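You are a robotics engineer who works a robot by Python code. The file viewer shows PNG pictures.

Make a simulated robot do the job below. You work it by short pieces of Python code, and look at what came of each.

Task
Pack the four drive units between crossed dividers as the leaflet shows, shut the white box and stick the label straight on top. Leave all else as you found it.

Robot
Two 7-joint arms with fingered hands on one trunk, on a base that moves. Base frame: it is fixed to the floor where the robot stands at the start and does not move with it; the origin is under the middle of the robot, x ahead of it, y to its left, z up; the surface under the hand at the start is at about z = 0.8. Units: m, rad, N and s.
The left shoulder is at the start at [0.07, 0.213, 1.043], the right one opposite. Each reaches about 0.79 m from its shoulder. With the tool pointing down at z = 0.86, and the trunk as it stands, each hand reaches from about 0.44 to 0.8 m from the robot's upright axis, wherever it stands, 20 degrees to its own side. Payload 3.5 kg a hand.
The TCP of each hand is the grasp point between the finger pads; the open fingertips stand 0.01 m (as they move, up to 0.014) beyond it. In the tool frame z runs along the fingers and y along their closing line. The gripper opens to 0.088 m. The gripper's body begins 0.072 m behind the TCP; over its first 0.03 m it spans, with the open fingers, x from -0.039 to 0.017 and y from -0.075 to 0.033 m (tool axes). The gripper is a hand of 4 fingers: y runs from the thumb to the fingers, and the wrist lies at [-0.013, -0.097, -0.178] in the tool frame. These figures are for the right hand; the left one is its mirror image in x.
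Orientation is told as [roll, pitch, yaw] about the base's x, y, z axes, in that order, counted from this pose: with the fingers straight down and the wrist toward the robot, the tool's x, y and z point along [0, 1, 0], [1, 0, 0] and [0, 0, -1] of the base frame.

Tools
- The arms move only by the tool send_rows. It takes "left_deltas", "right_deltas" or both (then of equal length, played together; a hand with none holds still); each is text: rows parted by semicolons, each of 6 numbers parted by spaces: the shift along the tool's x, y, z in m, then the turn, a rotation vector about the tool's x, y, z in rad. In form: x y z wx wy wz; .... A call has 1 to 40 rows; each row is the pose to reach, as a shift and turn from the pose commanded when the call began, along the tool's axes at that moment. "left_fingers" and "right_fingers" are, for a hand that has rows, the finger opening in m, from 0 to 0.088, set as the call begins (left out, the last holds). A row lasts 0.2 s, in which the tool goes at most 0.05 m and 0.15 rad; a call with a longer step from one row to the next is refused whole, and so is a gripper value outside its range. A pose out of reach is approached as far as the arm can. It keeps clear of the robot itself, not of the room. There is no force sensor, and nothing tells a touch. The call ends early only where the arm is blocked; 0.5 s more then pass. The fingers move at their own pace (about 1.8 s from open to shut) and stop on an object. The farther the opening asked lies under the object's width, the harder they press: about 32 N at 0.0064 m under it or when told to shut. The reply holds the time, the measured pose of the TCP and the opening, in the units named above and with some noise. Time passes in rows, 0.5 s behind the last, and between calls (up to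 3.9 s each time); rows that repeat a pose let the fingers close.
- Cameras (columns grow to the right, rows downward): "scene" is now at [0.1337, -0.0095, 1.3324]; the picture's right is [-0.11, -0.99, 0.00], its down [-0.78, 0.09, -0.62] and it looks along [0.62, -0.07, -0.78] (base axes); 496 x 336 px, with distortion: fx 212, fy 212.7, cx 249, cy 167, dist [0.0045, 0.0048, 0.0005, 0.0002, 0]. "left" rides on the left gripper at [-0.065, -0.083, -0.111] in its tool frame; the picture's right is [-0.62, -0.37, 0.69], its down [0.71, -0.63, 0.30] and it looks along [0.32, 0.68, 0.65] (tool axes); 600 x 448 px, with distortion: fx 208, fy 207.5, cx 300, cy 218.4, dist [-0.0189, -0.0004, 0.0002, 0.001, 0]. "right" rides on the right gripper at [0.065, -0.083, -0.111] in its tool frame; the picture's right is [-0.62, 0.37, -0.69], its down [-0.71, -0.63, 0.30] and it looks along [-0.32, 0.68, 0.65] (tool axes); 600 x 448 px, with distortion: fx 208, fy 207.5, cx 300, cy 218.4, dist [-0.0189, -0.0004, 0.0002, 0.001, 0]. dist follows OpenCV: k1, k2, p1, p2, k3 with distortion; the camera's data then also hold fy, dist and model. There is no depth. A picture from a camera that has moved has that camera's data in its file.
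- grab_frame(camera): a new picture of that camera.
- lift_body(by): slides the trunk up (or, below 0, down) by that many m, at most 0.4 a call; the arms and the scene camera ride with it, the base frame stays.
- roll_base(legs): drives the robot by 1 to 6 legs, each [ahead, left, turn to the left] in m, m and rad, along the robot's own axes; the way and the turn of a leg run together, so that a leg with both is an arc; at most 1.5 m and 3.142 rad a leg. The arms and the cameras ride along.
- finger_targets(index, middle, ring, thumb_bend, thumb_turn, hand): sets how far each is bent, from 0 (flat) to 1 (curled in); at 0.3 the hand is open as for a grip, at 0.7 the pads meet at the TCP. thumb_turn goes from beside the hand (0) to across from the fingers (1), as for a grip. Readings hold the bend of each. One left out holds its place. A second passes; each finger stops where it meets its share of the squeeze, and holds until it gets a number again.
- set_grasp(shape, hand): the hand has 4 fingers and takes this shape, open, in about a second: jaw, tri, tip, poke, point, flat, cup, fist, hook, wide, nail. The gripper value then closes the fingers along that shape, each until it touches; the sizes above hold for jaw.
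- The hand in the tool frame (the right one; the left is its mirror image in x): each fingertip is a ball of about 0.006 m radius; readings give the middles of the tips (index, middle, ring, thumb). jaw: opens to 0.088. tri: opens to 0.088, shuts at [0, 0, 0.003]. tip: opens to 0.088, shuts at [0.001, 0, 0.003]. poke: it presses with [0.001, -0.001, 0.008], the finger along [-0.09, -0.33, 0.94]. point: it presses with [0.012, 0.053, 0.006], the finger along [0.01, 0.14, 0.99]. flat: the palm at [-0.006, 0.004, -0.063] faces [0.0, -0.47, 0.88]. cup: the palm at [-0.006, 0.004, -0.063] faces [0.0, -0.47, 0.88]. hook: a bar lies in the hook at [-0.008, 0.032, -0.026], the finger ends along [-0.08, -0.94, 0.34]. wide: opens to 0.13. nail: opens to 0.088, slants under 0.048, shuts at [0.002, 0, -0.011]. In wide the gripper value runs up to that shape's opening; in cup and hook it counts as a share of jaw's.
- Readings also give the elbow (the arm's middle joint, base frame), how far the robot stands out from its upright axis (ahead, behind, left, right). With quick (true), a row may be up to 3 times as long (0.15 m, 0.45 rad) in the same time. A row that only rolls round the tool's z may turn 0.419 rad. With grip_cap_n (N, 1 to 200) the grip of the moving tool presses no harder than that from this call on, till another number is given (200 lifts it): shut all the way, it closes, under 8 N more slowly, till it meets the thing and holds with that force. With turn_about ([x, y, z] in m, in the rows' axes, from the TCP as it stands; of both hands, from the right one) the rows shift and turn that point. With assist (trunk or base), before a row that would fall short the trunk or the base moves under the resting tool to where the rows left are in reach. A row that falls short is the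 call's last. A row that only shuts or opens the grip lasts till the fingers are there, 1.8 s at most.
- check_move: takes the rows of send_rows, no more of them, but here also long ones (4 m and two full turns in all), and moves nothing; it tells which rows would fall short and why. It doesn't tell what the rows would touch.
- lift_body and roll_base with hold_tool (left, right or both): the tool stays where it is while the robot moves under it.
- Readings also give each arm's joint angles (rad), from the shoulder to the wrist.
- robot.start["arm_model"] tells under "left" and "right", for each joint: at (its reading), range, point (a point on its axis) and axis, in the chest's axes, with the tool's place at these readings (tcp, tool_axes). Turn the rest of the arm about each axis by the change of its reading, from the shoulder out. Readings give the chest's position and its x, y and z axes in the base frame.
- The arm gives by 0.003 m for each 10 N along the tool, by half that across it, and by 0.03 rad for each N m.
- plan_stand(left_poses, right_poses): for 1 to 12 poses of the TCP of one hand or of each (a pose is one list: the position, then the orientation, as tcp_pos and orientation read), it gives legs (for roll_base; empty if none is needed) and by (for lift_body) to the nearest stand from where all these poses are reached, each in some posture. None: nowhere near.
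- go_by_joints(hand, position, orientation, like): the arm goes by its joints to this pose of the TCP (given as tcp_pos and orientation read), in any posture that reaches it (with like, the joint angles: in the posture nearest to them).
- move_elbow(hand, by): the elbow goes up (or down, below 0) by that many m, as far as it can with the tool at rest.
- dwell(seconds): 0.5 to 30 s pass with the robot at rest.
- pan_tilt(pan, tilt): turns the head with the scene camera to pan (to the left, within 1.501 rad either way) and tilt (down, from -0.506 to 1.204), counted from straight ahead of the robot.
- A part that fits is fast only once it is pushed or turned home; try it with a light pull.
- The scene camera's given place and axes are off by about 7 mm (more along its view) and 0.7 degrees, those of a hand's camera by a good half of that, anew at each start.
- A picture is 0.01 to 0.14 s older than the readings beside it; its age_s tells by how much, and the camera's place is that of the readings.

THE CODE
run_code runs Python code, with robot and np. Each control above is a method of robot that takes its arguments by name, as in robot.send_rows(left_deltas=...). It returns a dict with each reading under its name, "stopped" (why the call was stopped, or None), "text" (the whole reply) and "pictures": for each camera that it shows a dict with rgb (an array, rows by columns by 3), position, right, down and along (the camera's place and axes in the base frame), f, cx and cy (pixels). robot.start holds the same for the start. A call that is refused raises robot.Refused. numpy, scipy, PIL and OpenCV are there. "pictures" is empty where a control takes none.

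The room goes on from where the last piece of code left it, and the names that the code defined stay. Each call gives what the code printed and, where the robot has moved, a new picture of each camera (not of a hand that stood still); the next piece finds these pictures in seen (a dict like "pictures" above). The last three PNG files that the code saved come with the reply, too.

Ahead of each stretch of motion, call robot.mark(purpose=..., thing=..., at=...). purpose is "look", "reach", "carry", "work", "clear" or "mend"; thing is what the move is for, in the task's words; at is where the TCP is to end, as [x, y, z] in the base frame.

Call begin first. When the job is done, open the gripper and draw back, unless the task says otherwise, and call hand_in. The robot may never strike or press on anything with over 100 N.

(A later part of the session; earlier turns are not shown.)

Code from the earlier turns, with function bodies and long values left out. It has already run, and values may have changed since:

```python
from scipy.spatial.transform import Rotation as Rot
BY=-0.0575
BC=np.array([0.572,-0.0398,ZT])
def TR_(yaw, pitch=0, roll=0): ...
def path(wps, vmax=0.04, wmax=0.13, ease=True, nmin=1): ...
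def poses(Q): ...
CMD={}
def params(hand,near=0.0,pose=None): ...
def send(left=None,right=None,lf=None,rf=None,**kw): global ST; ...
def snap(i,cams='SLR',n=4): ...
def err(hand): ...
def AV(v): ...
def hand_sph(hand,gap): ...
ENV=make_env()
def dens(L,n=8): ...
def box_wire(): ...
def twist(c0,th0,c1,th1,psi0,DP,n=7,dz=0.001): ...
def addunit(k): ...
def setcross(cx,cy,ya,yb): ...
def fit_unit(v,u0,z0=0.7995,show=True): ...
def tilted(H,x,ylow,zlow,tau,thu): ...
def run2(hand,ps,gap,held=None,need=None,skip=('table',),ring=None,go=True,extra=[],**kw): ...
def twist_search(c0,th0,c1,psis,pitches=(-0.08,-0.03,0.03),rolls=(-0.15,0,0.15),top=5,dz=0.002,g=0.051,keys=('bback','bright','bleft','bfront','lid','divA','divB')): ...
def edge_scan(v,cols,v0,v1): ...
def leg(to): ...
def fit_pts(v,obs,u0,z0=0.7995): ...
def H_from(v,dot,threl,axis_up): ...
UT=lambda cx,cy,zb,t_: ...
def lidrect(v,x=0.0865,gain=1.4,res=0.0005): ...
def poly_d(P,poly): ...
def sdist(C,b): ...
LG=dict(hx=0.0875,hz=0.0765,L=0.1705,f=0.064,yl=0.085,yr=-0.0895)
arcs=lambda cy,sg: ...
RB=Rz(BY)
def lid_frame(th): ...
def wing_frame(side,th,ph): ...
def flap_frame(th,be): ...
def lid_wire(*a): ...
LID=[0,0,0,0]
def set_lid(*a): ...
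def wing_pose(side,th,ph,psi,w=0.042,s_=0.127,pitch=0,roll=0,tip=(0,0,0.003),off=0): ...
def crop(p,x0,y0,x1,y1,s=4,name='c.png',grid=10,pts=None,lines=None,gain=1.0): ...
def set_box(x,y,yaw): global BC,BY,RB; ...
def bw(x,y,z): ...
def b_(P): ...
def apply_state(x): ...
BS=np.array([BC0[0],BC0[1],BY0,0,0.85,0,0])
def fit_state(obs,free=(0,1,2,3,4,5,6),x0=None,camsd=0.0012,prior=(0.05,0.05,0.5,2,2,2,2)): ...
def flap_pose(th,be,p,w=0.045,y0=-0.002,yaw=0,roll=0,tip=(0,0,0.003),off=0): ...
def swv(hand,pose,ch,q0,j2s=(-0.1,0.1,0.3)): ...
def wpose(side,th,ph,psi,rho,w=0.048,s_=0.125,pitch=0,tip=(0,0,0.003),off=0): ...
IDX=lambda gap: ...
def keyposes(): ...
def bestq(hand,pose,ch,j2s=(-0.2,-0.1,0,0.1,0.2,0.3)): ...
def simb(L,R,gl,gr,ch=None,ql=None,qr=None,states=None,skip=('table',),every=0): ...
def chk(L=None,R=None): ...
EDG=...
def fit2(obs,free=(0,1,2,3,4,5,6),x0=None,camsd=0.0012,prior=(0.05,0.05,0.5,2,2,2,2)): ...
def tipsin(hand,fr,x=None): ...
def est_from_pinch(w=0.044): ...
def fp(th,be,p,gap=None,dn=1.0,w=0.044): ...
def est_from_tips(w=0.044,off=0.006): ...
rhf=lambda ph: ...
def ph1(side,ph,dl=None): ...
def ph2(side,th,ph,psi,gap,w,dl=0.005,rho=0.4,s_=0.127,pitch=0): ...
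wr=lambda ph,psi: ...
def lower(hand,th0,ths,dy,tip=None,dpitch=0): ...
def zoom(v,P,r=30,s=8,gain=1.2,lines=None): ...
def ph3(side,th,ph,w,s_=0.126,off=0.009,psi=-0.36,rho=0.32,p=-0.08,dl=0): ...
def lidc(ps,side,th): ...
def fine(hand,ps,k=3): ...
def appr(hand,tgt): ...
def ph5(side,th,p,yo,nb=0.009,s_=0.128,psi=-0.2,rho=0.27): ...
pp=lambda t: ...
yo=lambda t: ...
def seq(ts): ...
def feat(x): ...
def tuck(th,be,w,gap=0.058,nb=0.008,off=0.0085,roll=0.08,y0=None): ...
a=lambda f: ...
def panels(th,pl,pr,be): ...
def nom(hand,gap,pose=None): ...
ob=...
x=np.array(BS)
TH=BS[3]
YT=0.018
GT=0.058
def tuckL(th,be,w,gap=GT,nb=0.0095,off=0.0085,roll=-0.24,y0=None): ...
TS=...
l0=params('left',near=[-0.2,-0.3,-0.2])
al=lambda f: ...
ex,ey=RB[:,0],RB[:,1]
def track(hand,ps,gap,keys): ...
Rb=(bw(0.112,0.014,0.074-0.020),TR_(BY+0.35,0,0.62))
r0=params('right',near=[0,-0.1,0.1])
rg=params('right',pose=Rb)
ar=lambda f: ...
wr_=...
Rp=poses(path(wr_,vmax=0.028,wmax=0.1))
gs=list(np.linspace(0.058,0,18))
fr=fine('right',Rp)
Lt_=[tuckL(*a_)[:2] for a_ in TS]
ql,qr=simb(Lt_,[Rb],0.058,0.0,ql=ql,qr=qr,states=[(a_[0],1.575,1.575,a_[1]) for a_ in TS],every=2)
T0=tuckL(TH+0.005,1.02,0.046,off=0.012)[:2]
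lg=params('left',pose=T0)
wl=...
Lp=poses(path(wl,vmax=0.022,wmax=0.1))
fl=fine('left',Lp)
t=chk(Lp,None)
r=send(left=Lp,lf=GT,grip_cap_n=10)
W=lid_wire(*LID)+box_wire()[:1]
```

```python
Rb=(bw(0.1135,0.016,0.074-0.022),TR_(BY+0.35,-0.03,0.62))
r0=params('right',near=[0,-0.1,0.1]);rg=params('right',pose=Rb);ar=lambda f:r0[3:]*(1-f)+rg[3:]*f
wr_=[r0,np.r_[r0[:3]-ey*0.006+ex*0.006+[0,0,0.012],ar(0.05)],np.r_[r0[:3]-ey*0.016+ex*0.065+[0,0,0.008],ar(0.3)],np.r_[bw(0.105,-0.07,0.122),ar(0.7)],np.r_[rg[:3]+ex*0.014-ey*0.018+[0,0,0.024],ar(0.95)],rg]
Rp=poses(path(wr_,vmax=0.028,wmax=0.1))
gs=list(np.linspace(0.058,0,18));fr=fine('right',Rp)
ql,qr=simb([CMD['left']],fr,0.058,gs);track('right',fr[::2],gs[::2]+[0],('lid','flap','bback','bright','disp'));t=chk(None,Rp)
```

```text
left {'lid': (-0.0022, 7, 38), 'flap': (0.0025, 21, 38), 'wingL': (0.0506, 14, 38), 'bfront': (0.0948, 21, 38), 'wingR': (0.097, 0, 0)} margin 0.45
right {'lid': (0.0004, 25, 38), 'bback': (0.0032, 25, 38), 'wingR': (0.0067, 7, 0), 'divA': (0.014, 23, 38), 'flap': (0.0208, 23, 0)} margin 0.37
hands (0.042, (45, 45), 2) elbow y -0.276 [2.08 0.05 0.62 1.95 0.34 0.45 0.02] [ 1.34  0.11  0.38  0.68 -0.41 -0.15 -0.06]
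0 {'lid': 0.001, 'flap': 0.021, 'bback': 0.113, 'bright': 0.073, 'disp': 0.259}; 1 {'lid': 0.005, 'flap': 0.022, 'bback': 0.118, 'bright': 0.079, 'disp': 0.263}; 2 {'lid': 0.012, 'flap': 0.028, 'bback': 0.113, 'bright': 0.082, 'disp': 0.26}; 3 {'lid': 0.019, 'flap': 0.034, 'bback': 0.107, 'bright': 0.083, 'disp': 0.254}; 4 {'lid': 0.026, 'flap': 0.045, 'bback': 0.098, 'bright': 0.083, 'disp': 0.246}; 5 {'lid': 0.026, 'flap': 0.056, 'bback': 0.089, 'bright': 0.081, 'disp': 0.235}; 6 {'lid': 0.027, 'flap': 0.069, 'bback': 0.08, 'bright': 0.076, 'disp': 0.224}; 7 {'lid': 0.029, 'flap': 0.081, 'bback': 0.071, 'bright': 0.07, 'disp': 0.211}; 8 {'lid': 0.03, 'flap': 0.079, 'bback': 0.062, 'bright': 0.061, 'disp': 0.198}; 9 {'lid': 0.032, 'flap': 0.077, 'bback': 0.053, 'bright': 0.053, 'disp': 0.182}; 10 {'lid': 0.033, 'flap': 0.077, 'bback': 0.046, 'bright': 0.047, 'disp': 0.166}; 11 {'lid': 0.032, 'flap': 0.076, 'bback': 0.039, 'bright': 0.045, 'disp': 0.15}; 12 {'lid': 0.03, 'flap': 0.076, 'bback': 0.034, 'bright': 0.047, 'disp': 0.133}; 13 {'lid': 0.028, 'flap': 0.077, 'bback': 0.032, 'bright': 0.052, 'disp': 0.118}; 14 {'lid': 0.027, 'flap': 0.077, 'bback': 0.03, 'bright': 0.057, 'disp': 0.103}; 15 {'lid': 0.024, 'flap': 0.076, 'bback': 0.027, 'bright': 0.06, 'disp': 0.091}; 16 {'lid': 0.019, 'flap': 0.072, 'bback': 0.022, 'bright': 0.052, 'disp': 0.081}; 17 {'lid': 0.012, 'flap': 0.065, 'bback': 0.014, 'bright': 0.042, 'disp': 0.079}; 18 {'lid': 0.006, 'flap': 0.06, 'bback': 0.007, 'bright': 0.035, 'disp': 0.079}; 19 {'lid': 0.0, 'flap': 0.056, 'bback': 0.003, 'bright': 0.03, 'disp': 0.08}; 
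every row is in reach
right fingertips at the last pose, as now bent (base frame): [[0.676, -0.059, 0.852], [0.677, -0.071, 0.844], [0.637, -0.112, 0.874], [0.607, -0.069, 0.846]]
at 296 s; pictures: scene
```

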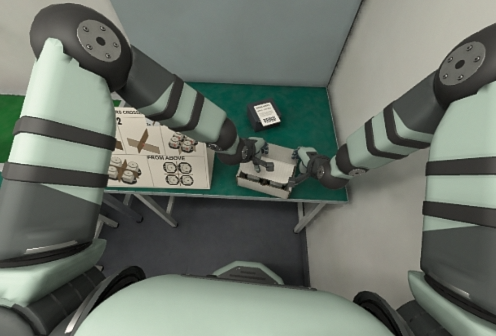

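```python
Rb=(bw(0.118,0.013,0.074-0.022),TR_(BY+0.35,-0.03,0.62));rg=params('right',pose=Rb)
wr_=[r0,np.r_[r0[:3]-ey*0.006+ex*0.006+[0,0,0.012],ar(0.05)],np.r_[r0[:3]-ey*0.016+ex*0.065+[0,0,0.008],ar(0.3)],np.r_[bw(0.107,-0.07,0.122),ar(0.7)],np.r_[rg[:3]+ex*0.011-ey*0.018+[0,0,0.024],ar(0.95)],rg]
Rp=poses(path(wr_,vmax=0.028,wmax=0.1))
ql,qr=simb([CMD['left']],fine('right',Rp),0.058,gs);t=chk(None,Rp);assert t.startswith('every')
robot.mark(purpose='reach',thing='white box (hold it from behind)',at=[float(v) for v in Rb[0]])
r=send(right=Rp,rf=0.0,grip_cap_n=10);print(r['left_fingertips'],r['right_fingertips'])
tipsin('left','flap');tipsin('left','lid');tipsin('right','lid')
snap(98)
W=lid_wire(*LID)+box_wire()[:1]
crop(AV('S98'),210,90,340,205,7,'a.png',lines=W)
crop(AV('L98'),200,100,600,448,2,'b.png',grid=20,lines=W)
crop(AV('R98'),0,50,500,448,2,'c.png',grid=20,lines=W)
```

```text
left {'lid': (-0.0022, 7, 38), 'flap': (0.0025, 21, 38), 'wingL': (0.0506, 14, 38), 'bfront': (0.0948, 21, 38), 'wingR': (0.097, 0, 0)} margin 0.45
right {'lid': (0.0015, 0, 0), 'wingR': (0.0067, 7, 0), 'bback': (0.007, 25, 38), 'divA': (0.0182, 23, 38), 'flap': (0.0208, 23, 0)} margin 0.37
hands (0.042, (45, 45), 2) elbow y -0.276 [2.08 0.05 0.62 1.95 0.34 0.45 0.02] [ 1.32  0.11  0.39  0.63 -0.41 -0.18 -0.06]
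every row is in reach
right fingertips at the last pose, as now bent (base frame): [[0.679, -0.064, 0.852], [0.68, -0.075, 0.844], [0.64, -0.117, 0.874], [0.61, -0.073, 0.846]]
t 299.7 stopped None chest [0.0082, 0.0467, 1.2688]
right [0.6463, -0.0726, 0.8463] [0.618, -0.029, 0.043] gap 0.0 q [1.333, 0.112, 0.379, 0.661, -0.419, -0.159, -0.058] elbow [0.3276, -0.2245, 1.1745]
 err right [ 0.0012 -0.0004 -0.0027] [-0.002  0.001  0.001]
[[-0.0087, 0.0353, 0.0032], [0.0075, 0.0357, 0.0031], [0.0204, -0.0059, -0.0474], [-0.0007, -0.0363, 0.0032]] [[0.0069, 0.0009, 0.0032], [-0.0069, 0.0006, 0.003], [-0.0209, -0.0047, -0.0538], [0.0007, -0.0032, 0.0001]]
left flap [[0.0086, -0.0195, -0.0131], [0.0243, -0.0185, -0.0167], [0.0486, 0.0039, 0.0412], [0.016, 0.048, 0.0108]]
left lid [[0.0086, 0.1491, 0.0097], [0.0243, 0.1466, 0.007], [0.0486, 0.2077, 0.0182], [0.016, 0.2049, -0.0353]]
right lid [[0.0202, -0.0395, -0.0022], [0.0096, -0.0473, -0.0061], [-0.0343, -0.0315, 0.0297], [0.0124, -0.039, -0.004]]
at 300 s; pictures: scene, right, a.png, b.png, c.png
```

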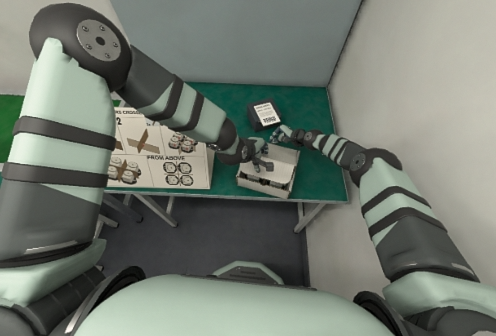

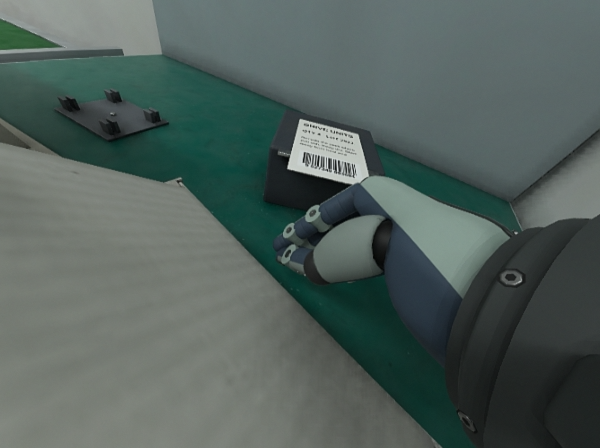

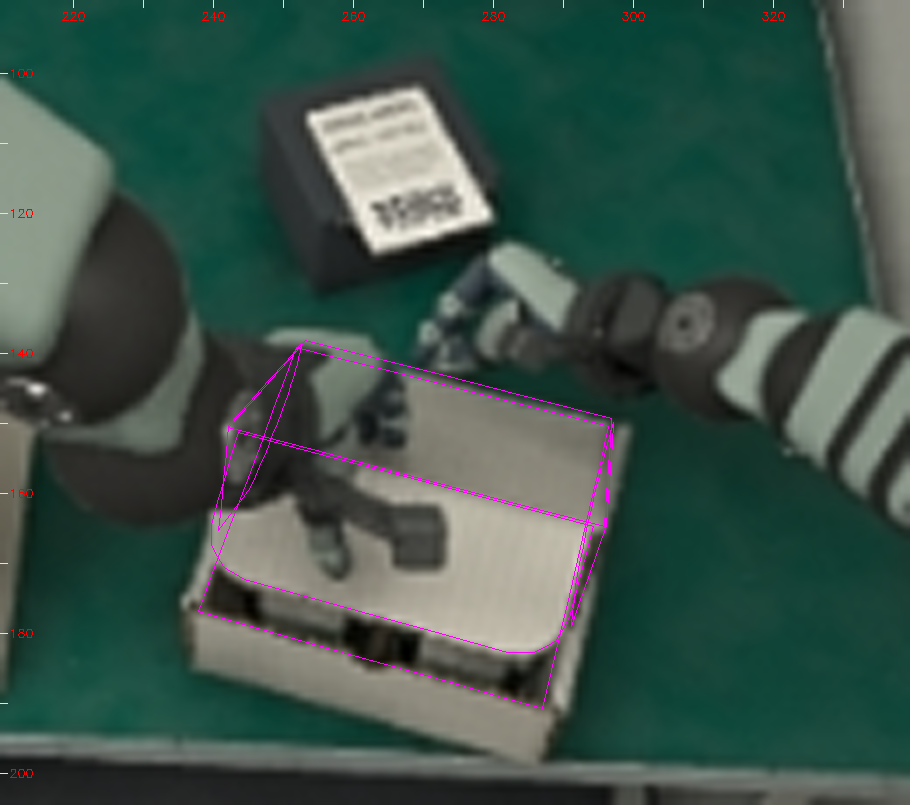

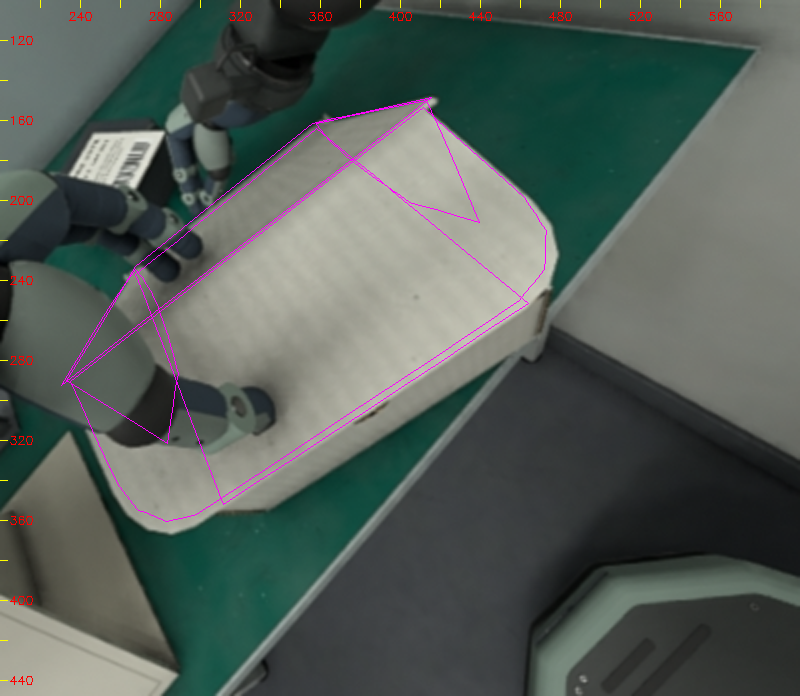

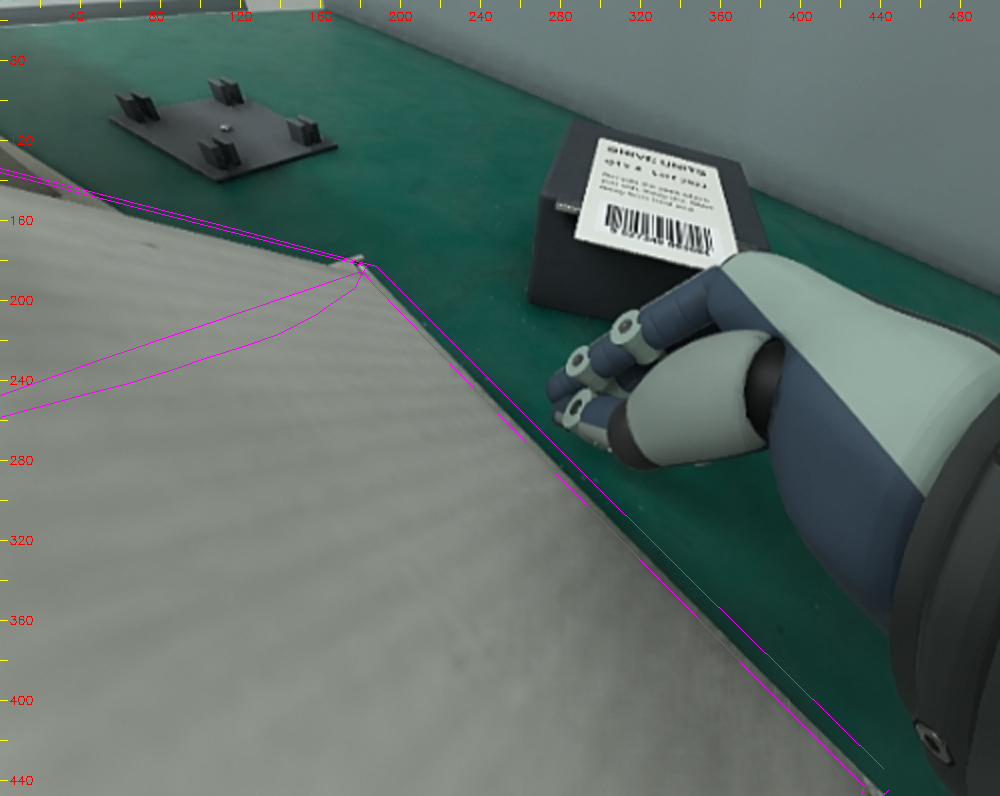

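```python
TH=0.93
TS=[(1.10,0.0465,0),(1.24,0.046,0),(1.38,0.045,0.002),(1.48,0.044,0.006),(1.58,0.043,0.009),(1.68,0.042,0.010),(1.76,0.0415,0.010)]
Lt_=[(lambda t:(t[0]+ex*d,t[1]))(tuckL(TH,b,w)) for b,w,d in TS]
print(Lt_[0][0]-CMD['left'][0])
simb(Lt_,[CMD['right']],0.058,0.0,states=[(TH,1.575,1.575,b) for b,_,_ in TS],skip=('table','flap','lid'))
t=chk(Lt_,None);assert t.startswith('every')
robot.mark(purpose='work',thing='front flap of the white box lid',at=[float(v) for v in Lt_[-1][0]])
r=send(left=Lt_);print(r['left_fingertips'],r['right_fingertips'],err('right'))
x=np.array(BS);x[:2]+=ex[:2]*0.01;x[3]=TH;x[6]=1.76;apply_state(x)
tipsin('left','flap');tipsin('left','lid')
snap(99)
W=lid_wire(*LID)+box_wire()[:1]
crop(AV('S99'),210,90,340,205,7,'a.png',lines=W)
crop(AV('L99'),200,100,600,448,2,'b.png',grid=20,lines=W)
crop(AV('R99'),0,50,500,448,2,'c.png',grid=20,lines=W)
```

```text
[ 0.0004 -0.0001 -0.0055]
left {'wingL': (0.0386, 33, 6), 'bfront': (0.068, 21, 6), 'uFL': (0.0708, 21, 6), 'uFR': (0.0776, 21, 6), 'uRL': (0.0819, 7, 6)} margin 0.41
right {'bback': (0.007, 25, 0), 'divA': (0.0182, 23, 6), 'wingR': (0.0218, 37, 0), 'uRR': (0.0269, 25, 0), 'bright': (0.0302, 36, 0)} margin 0.51
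hands (0.034, (2, 45), 6) elbow y -0.222 [ 1.96  0.01  0.55  1.89  0.21  0.7  -0.08] [ 1.32  0.11  0.39  0.63 -0.41 -0.18 -0.05]
every row is in reach
left fingertips at the last pose, as now bent (base frame): [[0.536, -0.04, 0.956], [0.541, -0.026, 0.953], [0.503, 0.013, 0.99], [0.472, -0.011, 0.942]]
t 301.6 stopped None chest [0.0079, 0.046, 1.2653]
left [0.504, -0.0224, 0.9517] [-0.238, -0.191, -0.307] gap 0.0607 q [1.97, 0.021, 0.571, 1.906, 0.243, 0.71, -0.077] elbow [0.3732, 0.2098, 1.3566]
 err left [-0.001  -0.0008  0.0007] [ 0.001 -0.004  0.002]
[[-0.0087, 0.0353, 0.0032], [0.0077, 0.0335, 0.0027], [0.0204, -0.0059, -0.0474], [0.001, -0.038, 0.0029]] [[0.0069, 0.0009, 0.0032], [-0.0069, 0.0006, 0.003], [-0.0204, -0.003, -0.0547], [0.0007, -0.0032, 0.0001]] (array([-0.0009, -0.0011,  0.0002]), array([-0.    ,  0.001 ,  0.0063]))
left flap [[0.0084, -0.0023, -0.0461], [0.0245, 0.0015, -0.0466], [0.0486, -0.0114, 0.0123], [0.0178, 0.0433, 0.0114]]
left lid [[0.0084, 0.1257, 0.0109], [0.0245, 0.1244, 0.0073], [0.0486, 0.1847, 0.0089], [0.0178, 0.1736, -0.0446]]
at 302 s; pictures: scene, left, a.png, b.png, c.png
```

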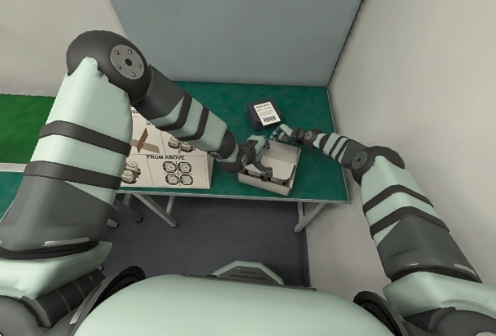

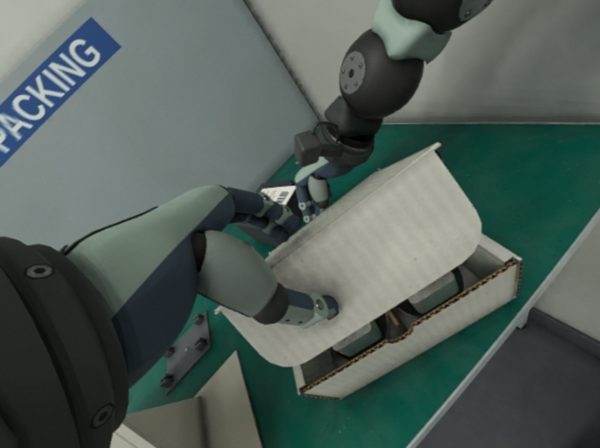

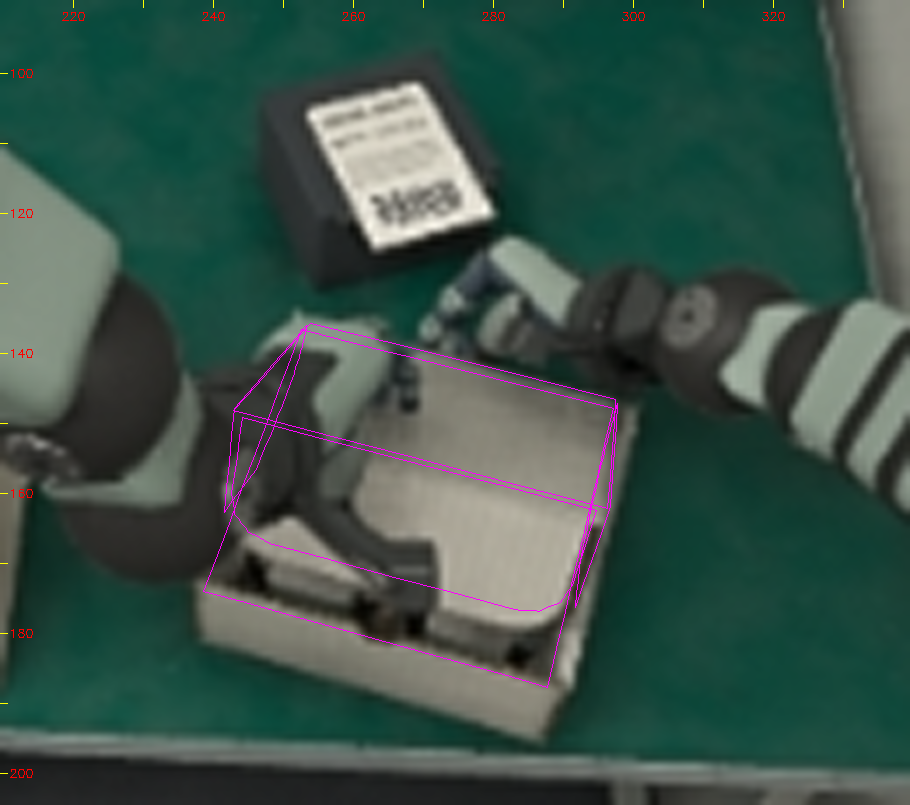

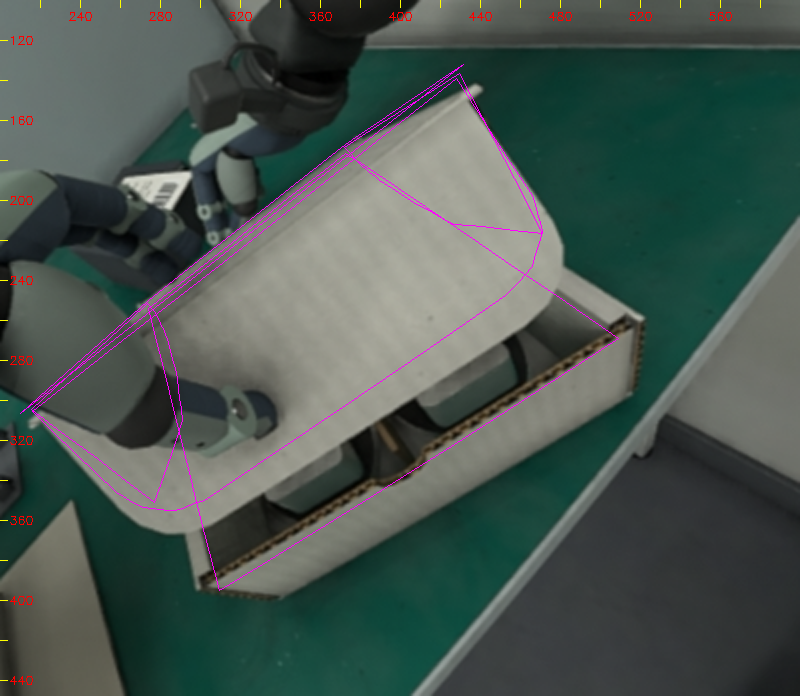

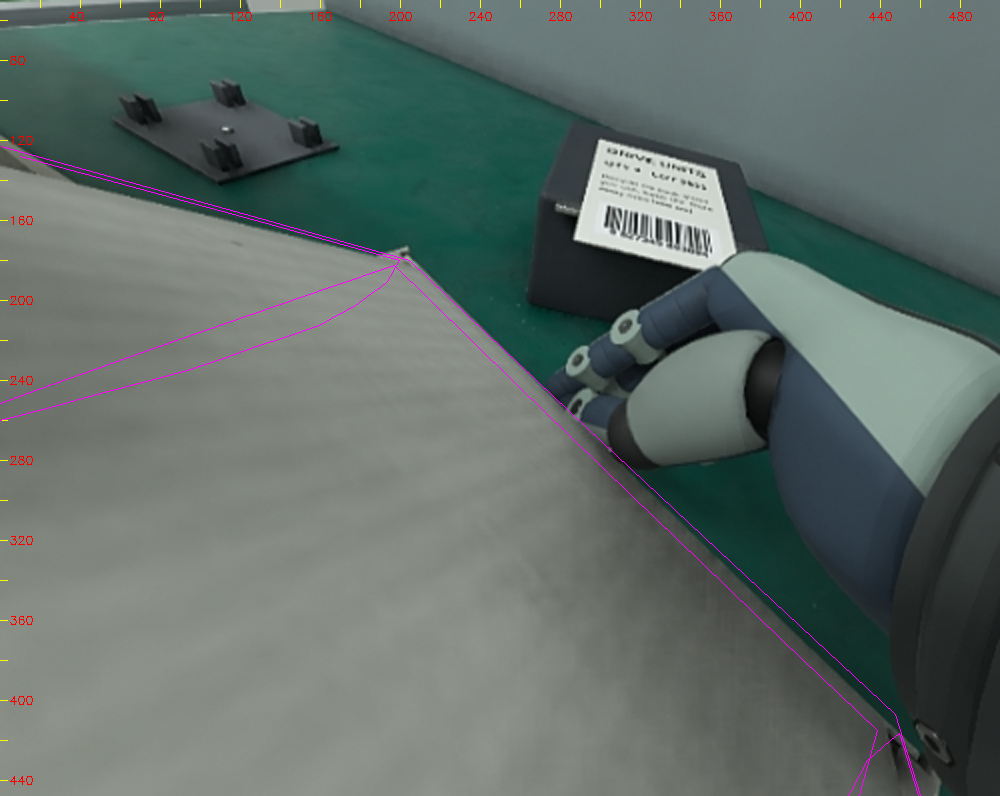

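```python
_feat2=feat;FLEN=[0.0665]
def feat(x):
    F=_feat2(x);keep=(BC[0],BC[1],BY);set_box(*x[:3])
    o,y,u,out=flap_frame(x[3],x[6]);F['oL']=o+y*0.058+u*FLEN[0]+out*0.003;F['oR']=o-y*0.063+u*FLEN[0]+out*0.003
    o,s,y,n=lid_frame(x[3]);F['kL']=o+s*(LG['L']+0.002)-n*0.002+y*(LG['yl']+0.002);F['kR']=o+s*(LG['L']+0.002)-n*0.002+y*(LG['yr']-0.002)
    set_box(*keep);return F
EDG['otop']=('oL','oR')
ob={'S99':{'bFL':(238.3,181.6),'bFR':(287.4,195.7),'cFR':(291.5,187.5),'cRR':(300.7,147.7),'otop':[(255,170.4),(280,177.6)]},
 'L99':{'cFL':(298.5,394.5),'bFL':(338,399),'cFR':(522,259.5),'bFR':(519,296),'kR':(440,144),'kL':(215,312),'otop':[(330,346),(440,272)]},
 'R99':{'cRL':(203.5,173.5)}}
x=fit2(ob,free=(0,1,2,3,6));apply_state(x);tipsin('left','flap');tipsin('left','lid')
o,y,u,out=flap_frame(x[3],x[6]);h=lid_frame(x[3])[0];d=o+u*FLEN[0]+out*0.003-h;print('tip r',np.linalg.norm(d))
```

```text
state [ 0.542  -0.053  -0.3272  0.9756  1.575   1.575   1.7278] sd [0.001  0.001  0.0037 0.007  0.025 ]
  S99 [ 0.0005 -0.0006  0.    ] {'bFL': [-0.9, -1.0], 'bFR': [0.2, 0.1], 'cFR': [-0.4, 0.4], 'cRR': [0.4, -0.1], 'otop': [-0.1, -0.2]}
  L99 [-0.0007  0.0006 -0.0017] {'cFL': [0.8, -0.7], 'bFL': [0.8, 0.4], 'cFR': [-1.1, 0.0], 'bFR': [-1.7, 0.1], 'kR': [1.2, -1.7], 'kL': [-0.8, 1.5], 'otop': [1.8, -0.6]}
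  R99 [ 0.0002 -0.      0.0001] {'cRL': [-0.1, 0.1]}
left flap [[0.0082, -0.0076, -0.0438], [0.0242, -0.0037, -0.0441], [0.0474, -0.0172, 0.0151], [0.0163, 0.0372, 0.0144]]
left lid [[0.0082, 0.1284, 0.0143], [0.0242, 0.1275, 0.0105], [0.0474, 0.1881, 0.0146], [0.0163, 0.1789, -0.039]]
tip r 0.17597013684273713
at 302 s; pictures: none, as the robot has not moved
```

```python
x=np.array(BS);x[3]=0.96;x[6]=1.66;apply_state(x);tipsin('left','flap');tipsin('left','lid')
ex,ey=RB[:,0],RB[:,1]
ref=tuckL(0.96,1.66,0.040);dref=CMD['left'][0]-ref[0];dR=CMD['left'][1]@ref[1].T;print(dref.round(4),b_(CMD['left'][0]),Rot.from_matrix(dR).as_rotvec().round(3))
def tk(th,be,w,extra=0):
    p,Rm=tuckL(th,be,w)[:2];Q=Rot.from_rotvec(-ey*(th-0.96)).as_matrix()
    return p+Q@dref+ex*extra,Q@dR@Q.T@Rm
TS=[(0.965,1.74,0.040,0.0005),(0.99,1.84,0.0395,0.0015),(1.04,1.90,0.039,0.002),(1.09,1.91,0.039,0.002),(1.115,1.91,0.039,0.002)]
Lt_=[tk(*a_) for a_ in TS];print(Lt_[0][0]-CMD['left'][0])
simb(Lt_,[CMD['right']],0.058,0.0,states=[(a_[0],1.575,1.575,a_[1]) for a_ in TS],skip=('table',))
t=chk(Lt_,None);assert t.startswith('every')
robot.mark(purpose='work',thing='front flap of the white box lid',at=[float(v) for v in Lt_[-1][0]])
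r=send(left=Lt_);print(r['left_fingertips'],r['right_fingertips'],err('right'))
x=np.array(BS);x[3]=1.115;x[6]=1.91;apply_state(x)
tipsin('left','flap');tipsin('left','lid')
snap(100)
W=lid_wire(*LID)+box_wire()[:1]
crop(AV('S100'),210,90,340,205,7,'a.png',lines=W)
crop(AV('L100'),200,100,600,448,3,'b.png',grid=20,lines=W)
crop(AV('L100'),280,200,580,448,4,'c.png',grid=20,gain=1.3)
```

```text
left flap [[0.0082, -0.0086, -0.0428], [0.0242, -0.0047, -0.0434], [0.0474, -0.0132, 0.0167], [0.0163, 0.041, 0.0115]]
left lid [[0.0082, 0.1286, 0.0123], [0.0242, 0.1277, 0.0085], [0.0474, 0.1883, 0.0117], [0.0163, 0.1783, -0.0418]]
[-0.     -0.0009  0.0012] [-0.0451  0.0178  0.154 ] [-0.002 -0.006  0.019]
[ 0.0025 -0.0008 -0.0026]
left {'flap': (-0.0029, 21, 3), 'lid': (0.0002, 7, 0), 'bfront': (0.036, 21, 4), 'wingL': (0.0375, 33, 3), 'uFL': (0.042, 21, 4)} margin 0.38
right {'lid': (-0.0069, 25, 0), 'bback': (-0.006, 24, 4), 'divA': (0.0058, 23, 0), 'uRR': (0.0147, 24, 4), 'wingR': (0.0163, 37, 0)} margin 0.51
hands (0.033, (2, 45), 1) elbow y -0.223 [ 1.86 -0.02  0.46  1.87  0.04  0.93 -0.2 ] [ 1.34  0.11  0.38  0.65 -0.41 -0.17 -0.05]
every row is in reach
left fingertips at the last pose, as now bent (base frame): [[0.536, -0.04, 0.935], [0.541, -0.025, 0.932], [0.499, 0.015, 0.961], [0.474, -0.012, 0.912]]
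t 303.5 stopped None chest [0.0081, 0.046, 1.2652]
left [0.5056, -0.0213, 0.926] [-0.241, -0.314, -0.311] gap 0.0597 q [1.862, -0.019, 0.471, 1.883, 0.056, 0.925, -0.197] elbow [0.3814, 0.2011, 1.3245]
 err left [-0.0006  0.0007  0.0005] [ 0.004  0.007 -0.003]
[[-0.0087, 0.0353, 0.0032], [0.0077, 0.0335, 0.0027], [0.0216, -0.006, -0.0452], [-0.0003, -0.0352, 0.0021]] [[0.0069, 0.0009, 0.0032], [-0.0069, 0.0006, 0.003], [-0.0204, -0.003, -0.0547], [0.0007, -0.0032, 0.0001]] (array([-0.0009, -0.0011,  0.0002]), array([-0.0001,  0.003 ,  0.0063]))
left flap [[0.0096, 0.0061, -0.0561], [0.0256, 0.01, -0.0556], [0.0498, -0.0127, -0.0013], [0.017, 0.0364, 0.0077]]
left lid [[0.0096, 0.1156, 0.0129], [0.0256, 0.1147, 0.009], [0.0498, 0.1735, 0.0124], [0.017, 0.1657, -0.0369]]
at 304 s; pictures: scene, left, a.png, b.png, c.png
```

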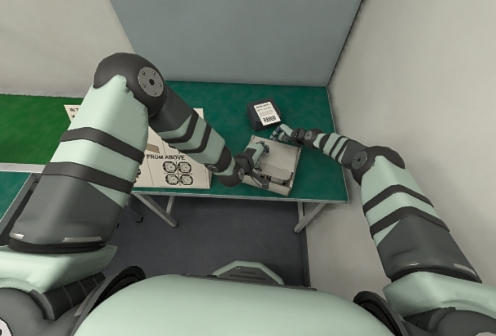

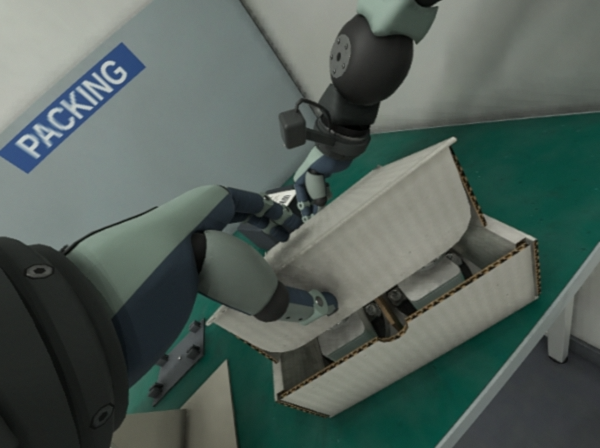

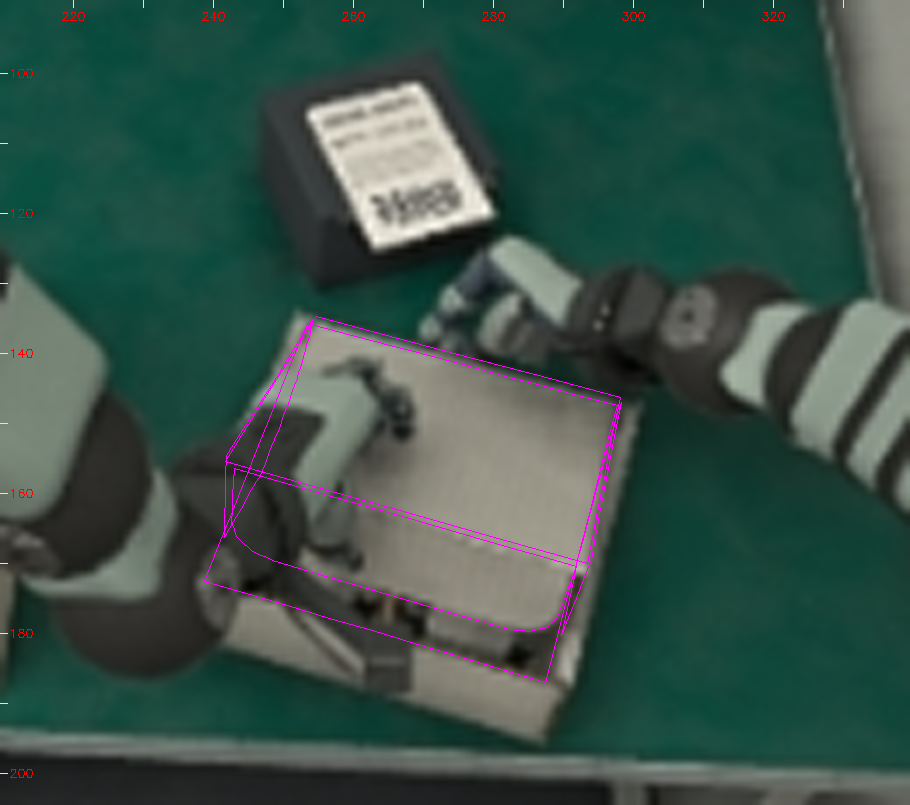

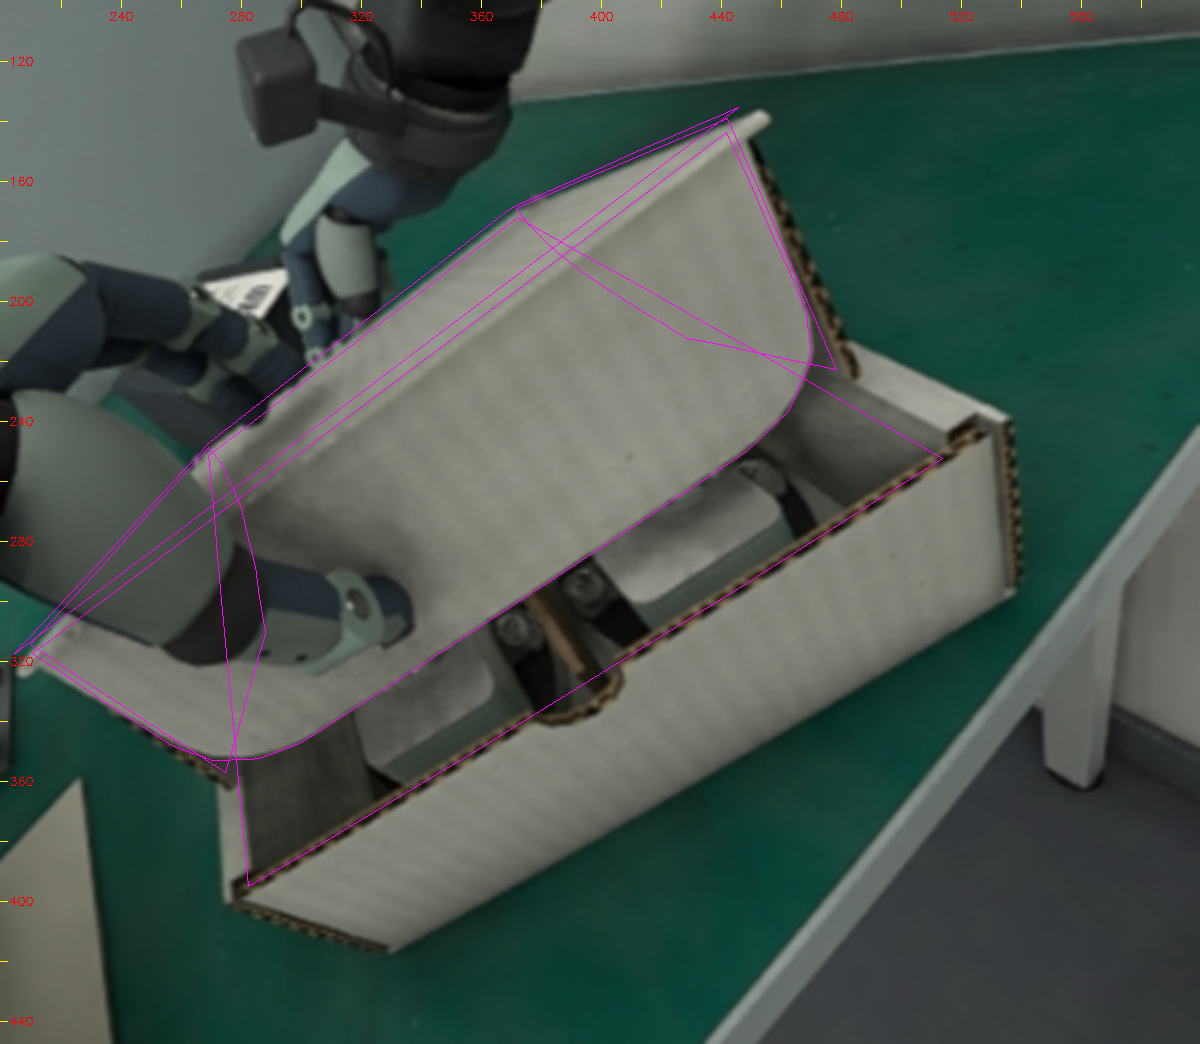

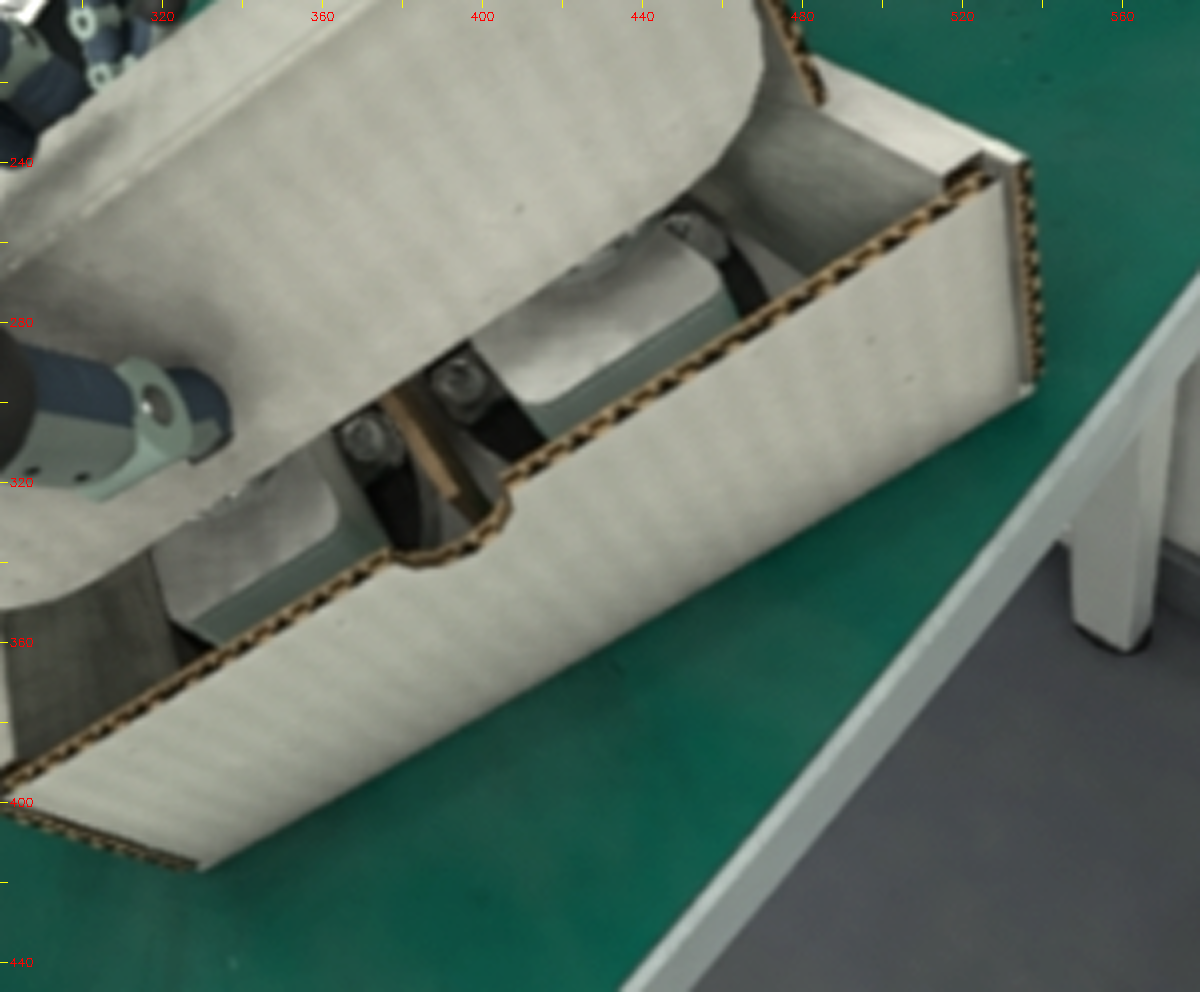

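```python
TS=[(1.15,1.905,0.039,0.002),(1.20,1.89,0.039,0.002),(1.245,1.875,0.039,0.002),(1.26,1.87,0.039,0.002)]
Lt_=[tk(*a_) for a_ in TS]
simb(Lt_,[CMD['right']],0.058,0.0,states=[(a_[0],1.575,1.575,a_[1]) for a_ in TS],skip=('table',))
t=chk(Lt_,None);assert t.startswith('every')
robot.mark(purpose='work',thing='front flap of the white box lid',at=[float(v) for v in Lt_[-1][0]])
r=send(left=Lt_);print(r['left_fingertips'],r['right_fingertips'],err('right'))
x=np.array(BS);x[3]=1.26;x[6]=1.89;apply_state(x)
tipsin('left','flap');tipsin('left','lid')
snap(101)
W=lid_wire(*LID)+box_wire()[:1]
crop(AV('S101'),210,90,340,205,7,'a.png',lines=W)
crop(AV('L101'),200,100,600,448,3,'b.png',grid=20,lines=W)
crop(AV('L101'),230,130,560,420,3,'c.png',grid=20,gain=1.3)
```

```text
left {'flap': (-0.0029, 21, 0), 'lid': (0.0005, 7, 3), 'bfront': (0.0114, 21, 3), 'uFL': (0.0218, 21, 3), 'divA': (0.0341, 21, 3)} margin 0.26
right {'lid': (-0.0068, 25, 0), 'bback': (-0.006, 24, 3), 'divA': (0.0058, 23, 0), 'uRR': (0.0147, 24, 3), 'uRL': (0.0186, 23, 0)} margin 0.51
hands (0.043, (3, 45), 0) elbow y -0.223 [ 1.76 -0.14  0.29  1.85 -0.23  1.17 -0.3 ] [ 1.34  0.11  0.38  0.66 -0.41 -0.16 -0.05]
every row is in reach
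left fingertips at the last pose, as now bent (base frame): [[0.527, -0.037, 0.921], [0.533, -0.022, 0.917], [0.487, 0.018, 0.939], [0.471, -0.011, 0.888]]
t 304.8 stopped None chest [0.0083, 0.0457, 1.2652]
left [0.4984, -0.0194, 0.908] [-0.243, -0.467, -0.308] gap 0.0563 q [1.777, -0.15, 0.295, 1.862, -0.192, 1.176, -0.262] elbow [0.3788, 0.1701, 1.2959]
 err left [-0.0004  0.0001  0.0019] [ 0.004  0.003 -0.   ]
[[-0.0087, 0.0353, 0.0032], [0.0077, 0.0335, 0.0027], [0.0224, -0.0064, -0.0462], [0.0, -0.036, 0.0025]] [[0.0069, 0.0009, 0.0032], [-0.0069, 0.0006, 0.003], [-0.0204, -0.003, -0.0547], [0.0007, -0.0032, 0.0001]] (array([-0.0008, -0.0011,  0.    ]), array([-0.0001,  0.003 ,  0.0063]))
left flap [[0.0092, 0.0031, -0.0549], [0.0252, 0.007, -0.0545], [0.0502, -0.0147, 0.0012], [0.0166, 0.0359, 0.0086]]
left lid [[0.0092, 0.1174, 0.0143], [0.0252, 0.1166, 0.0104], [0.0502, 0.1763, 0.0136], [0.0166, 0.1674, -0.0368]]
at 305 s; pictures: scene, left, a.png, b.png, c.png
```

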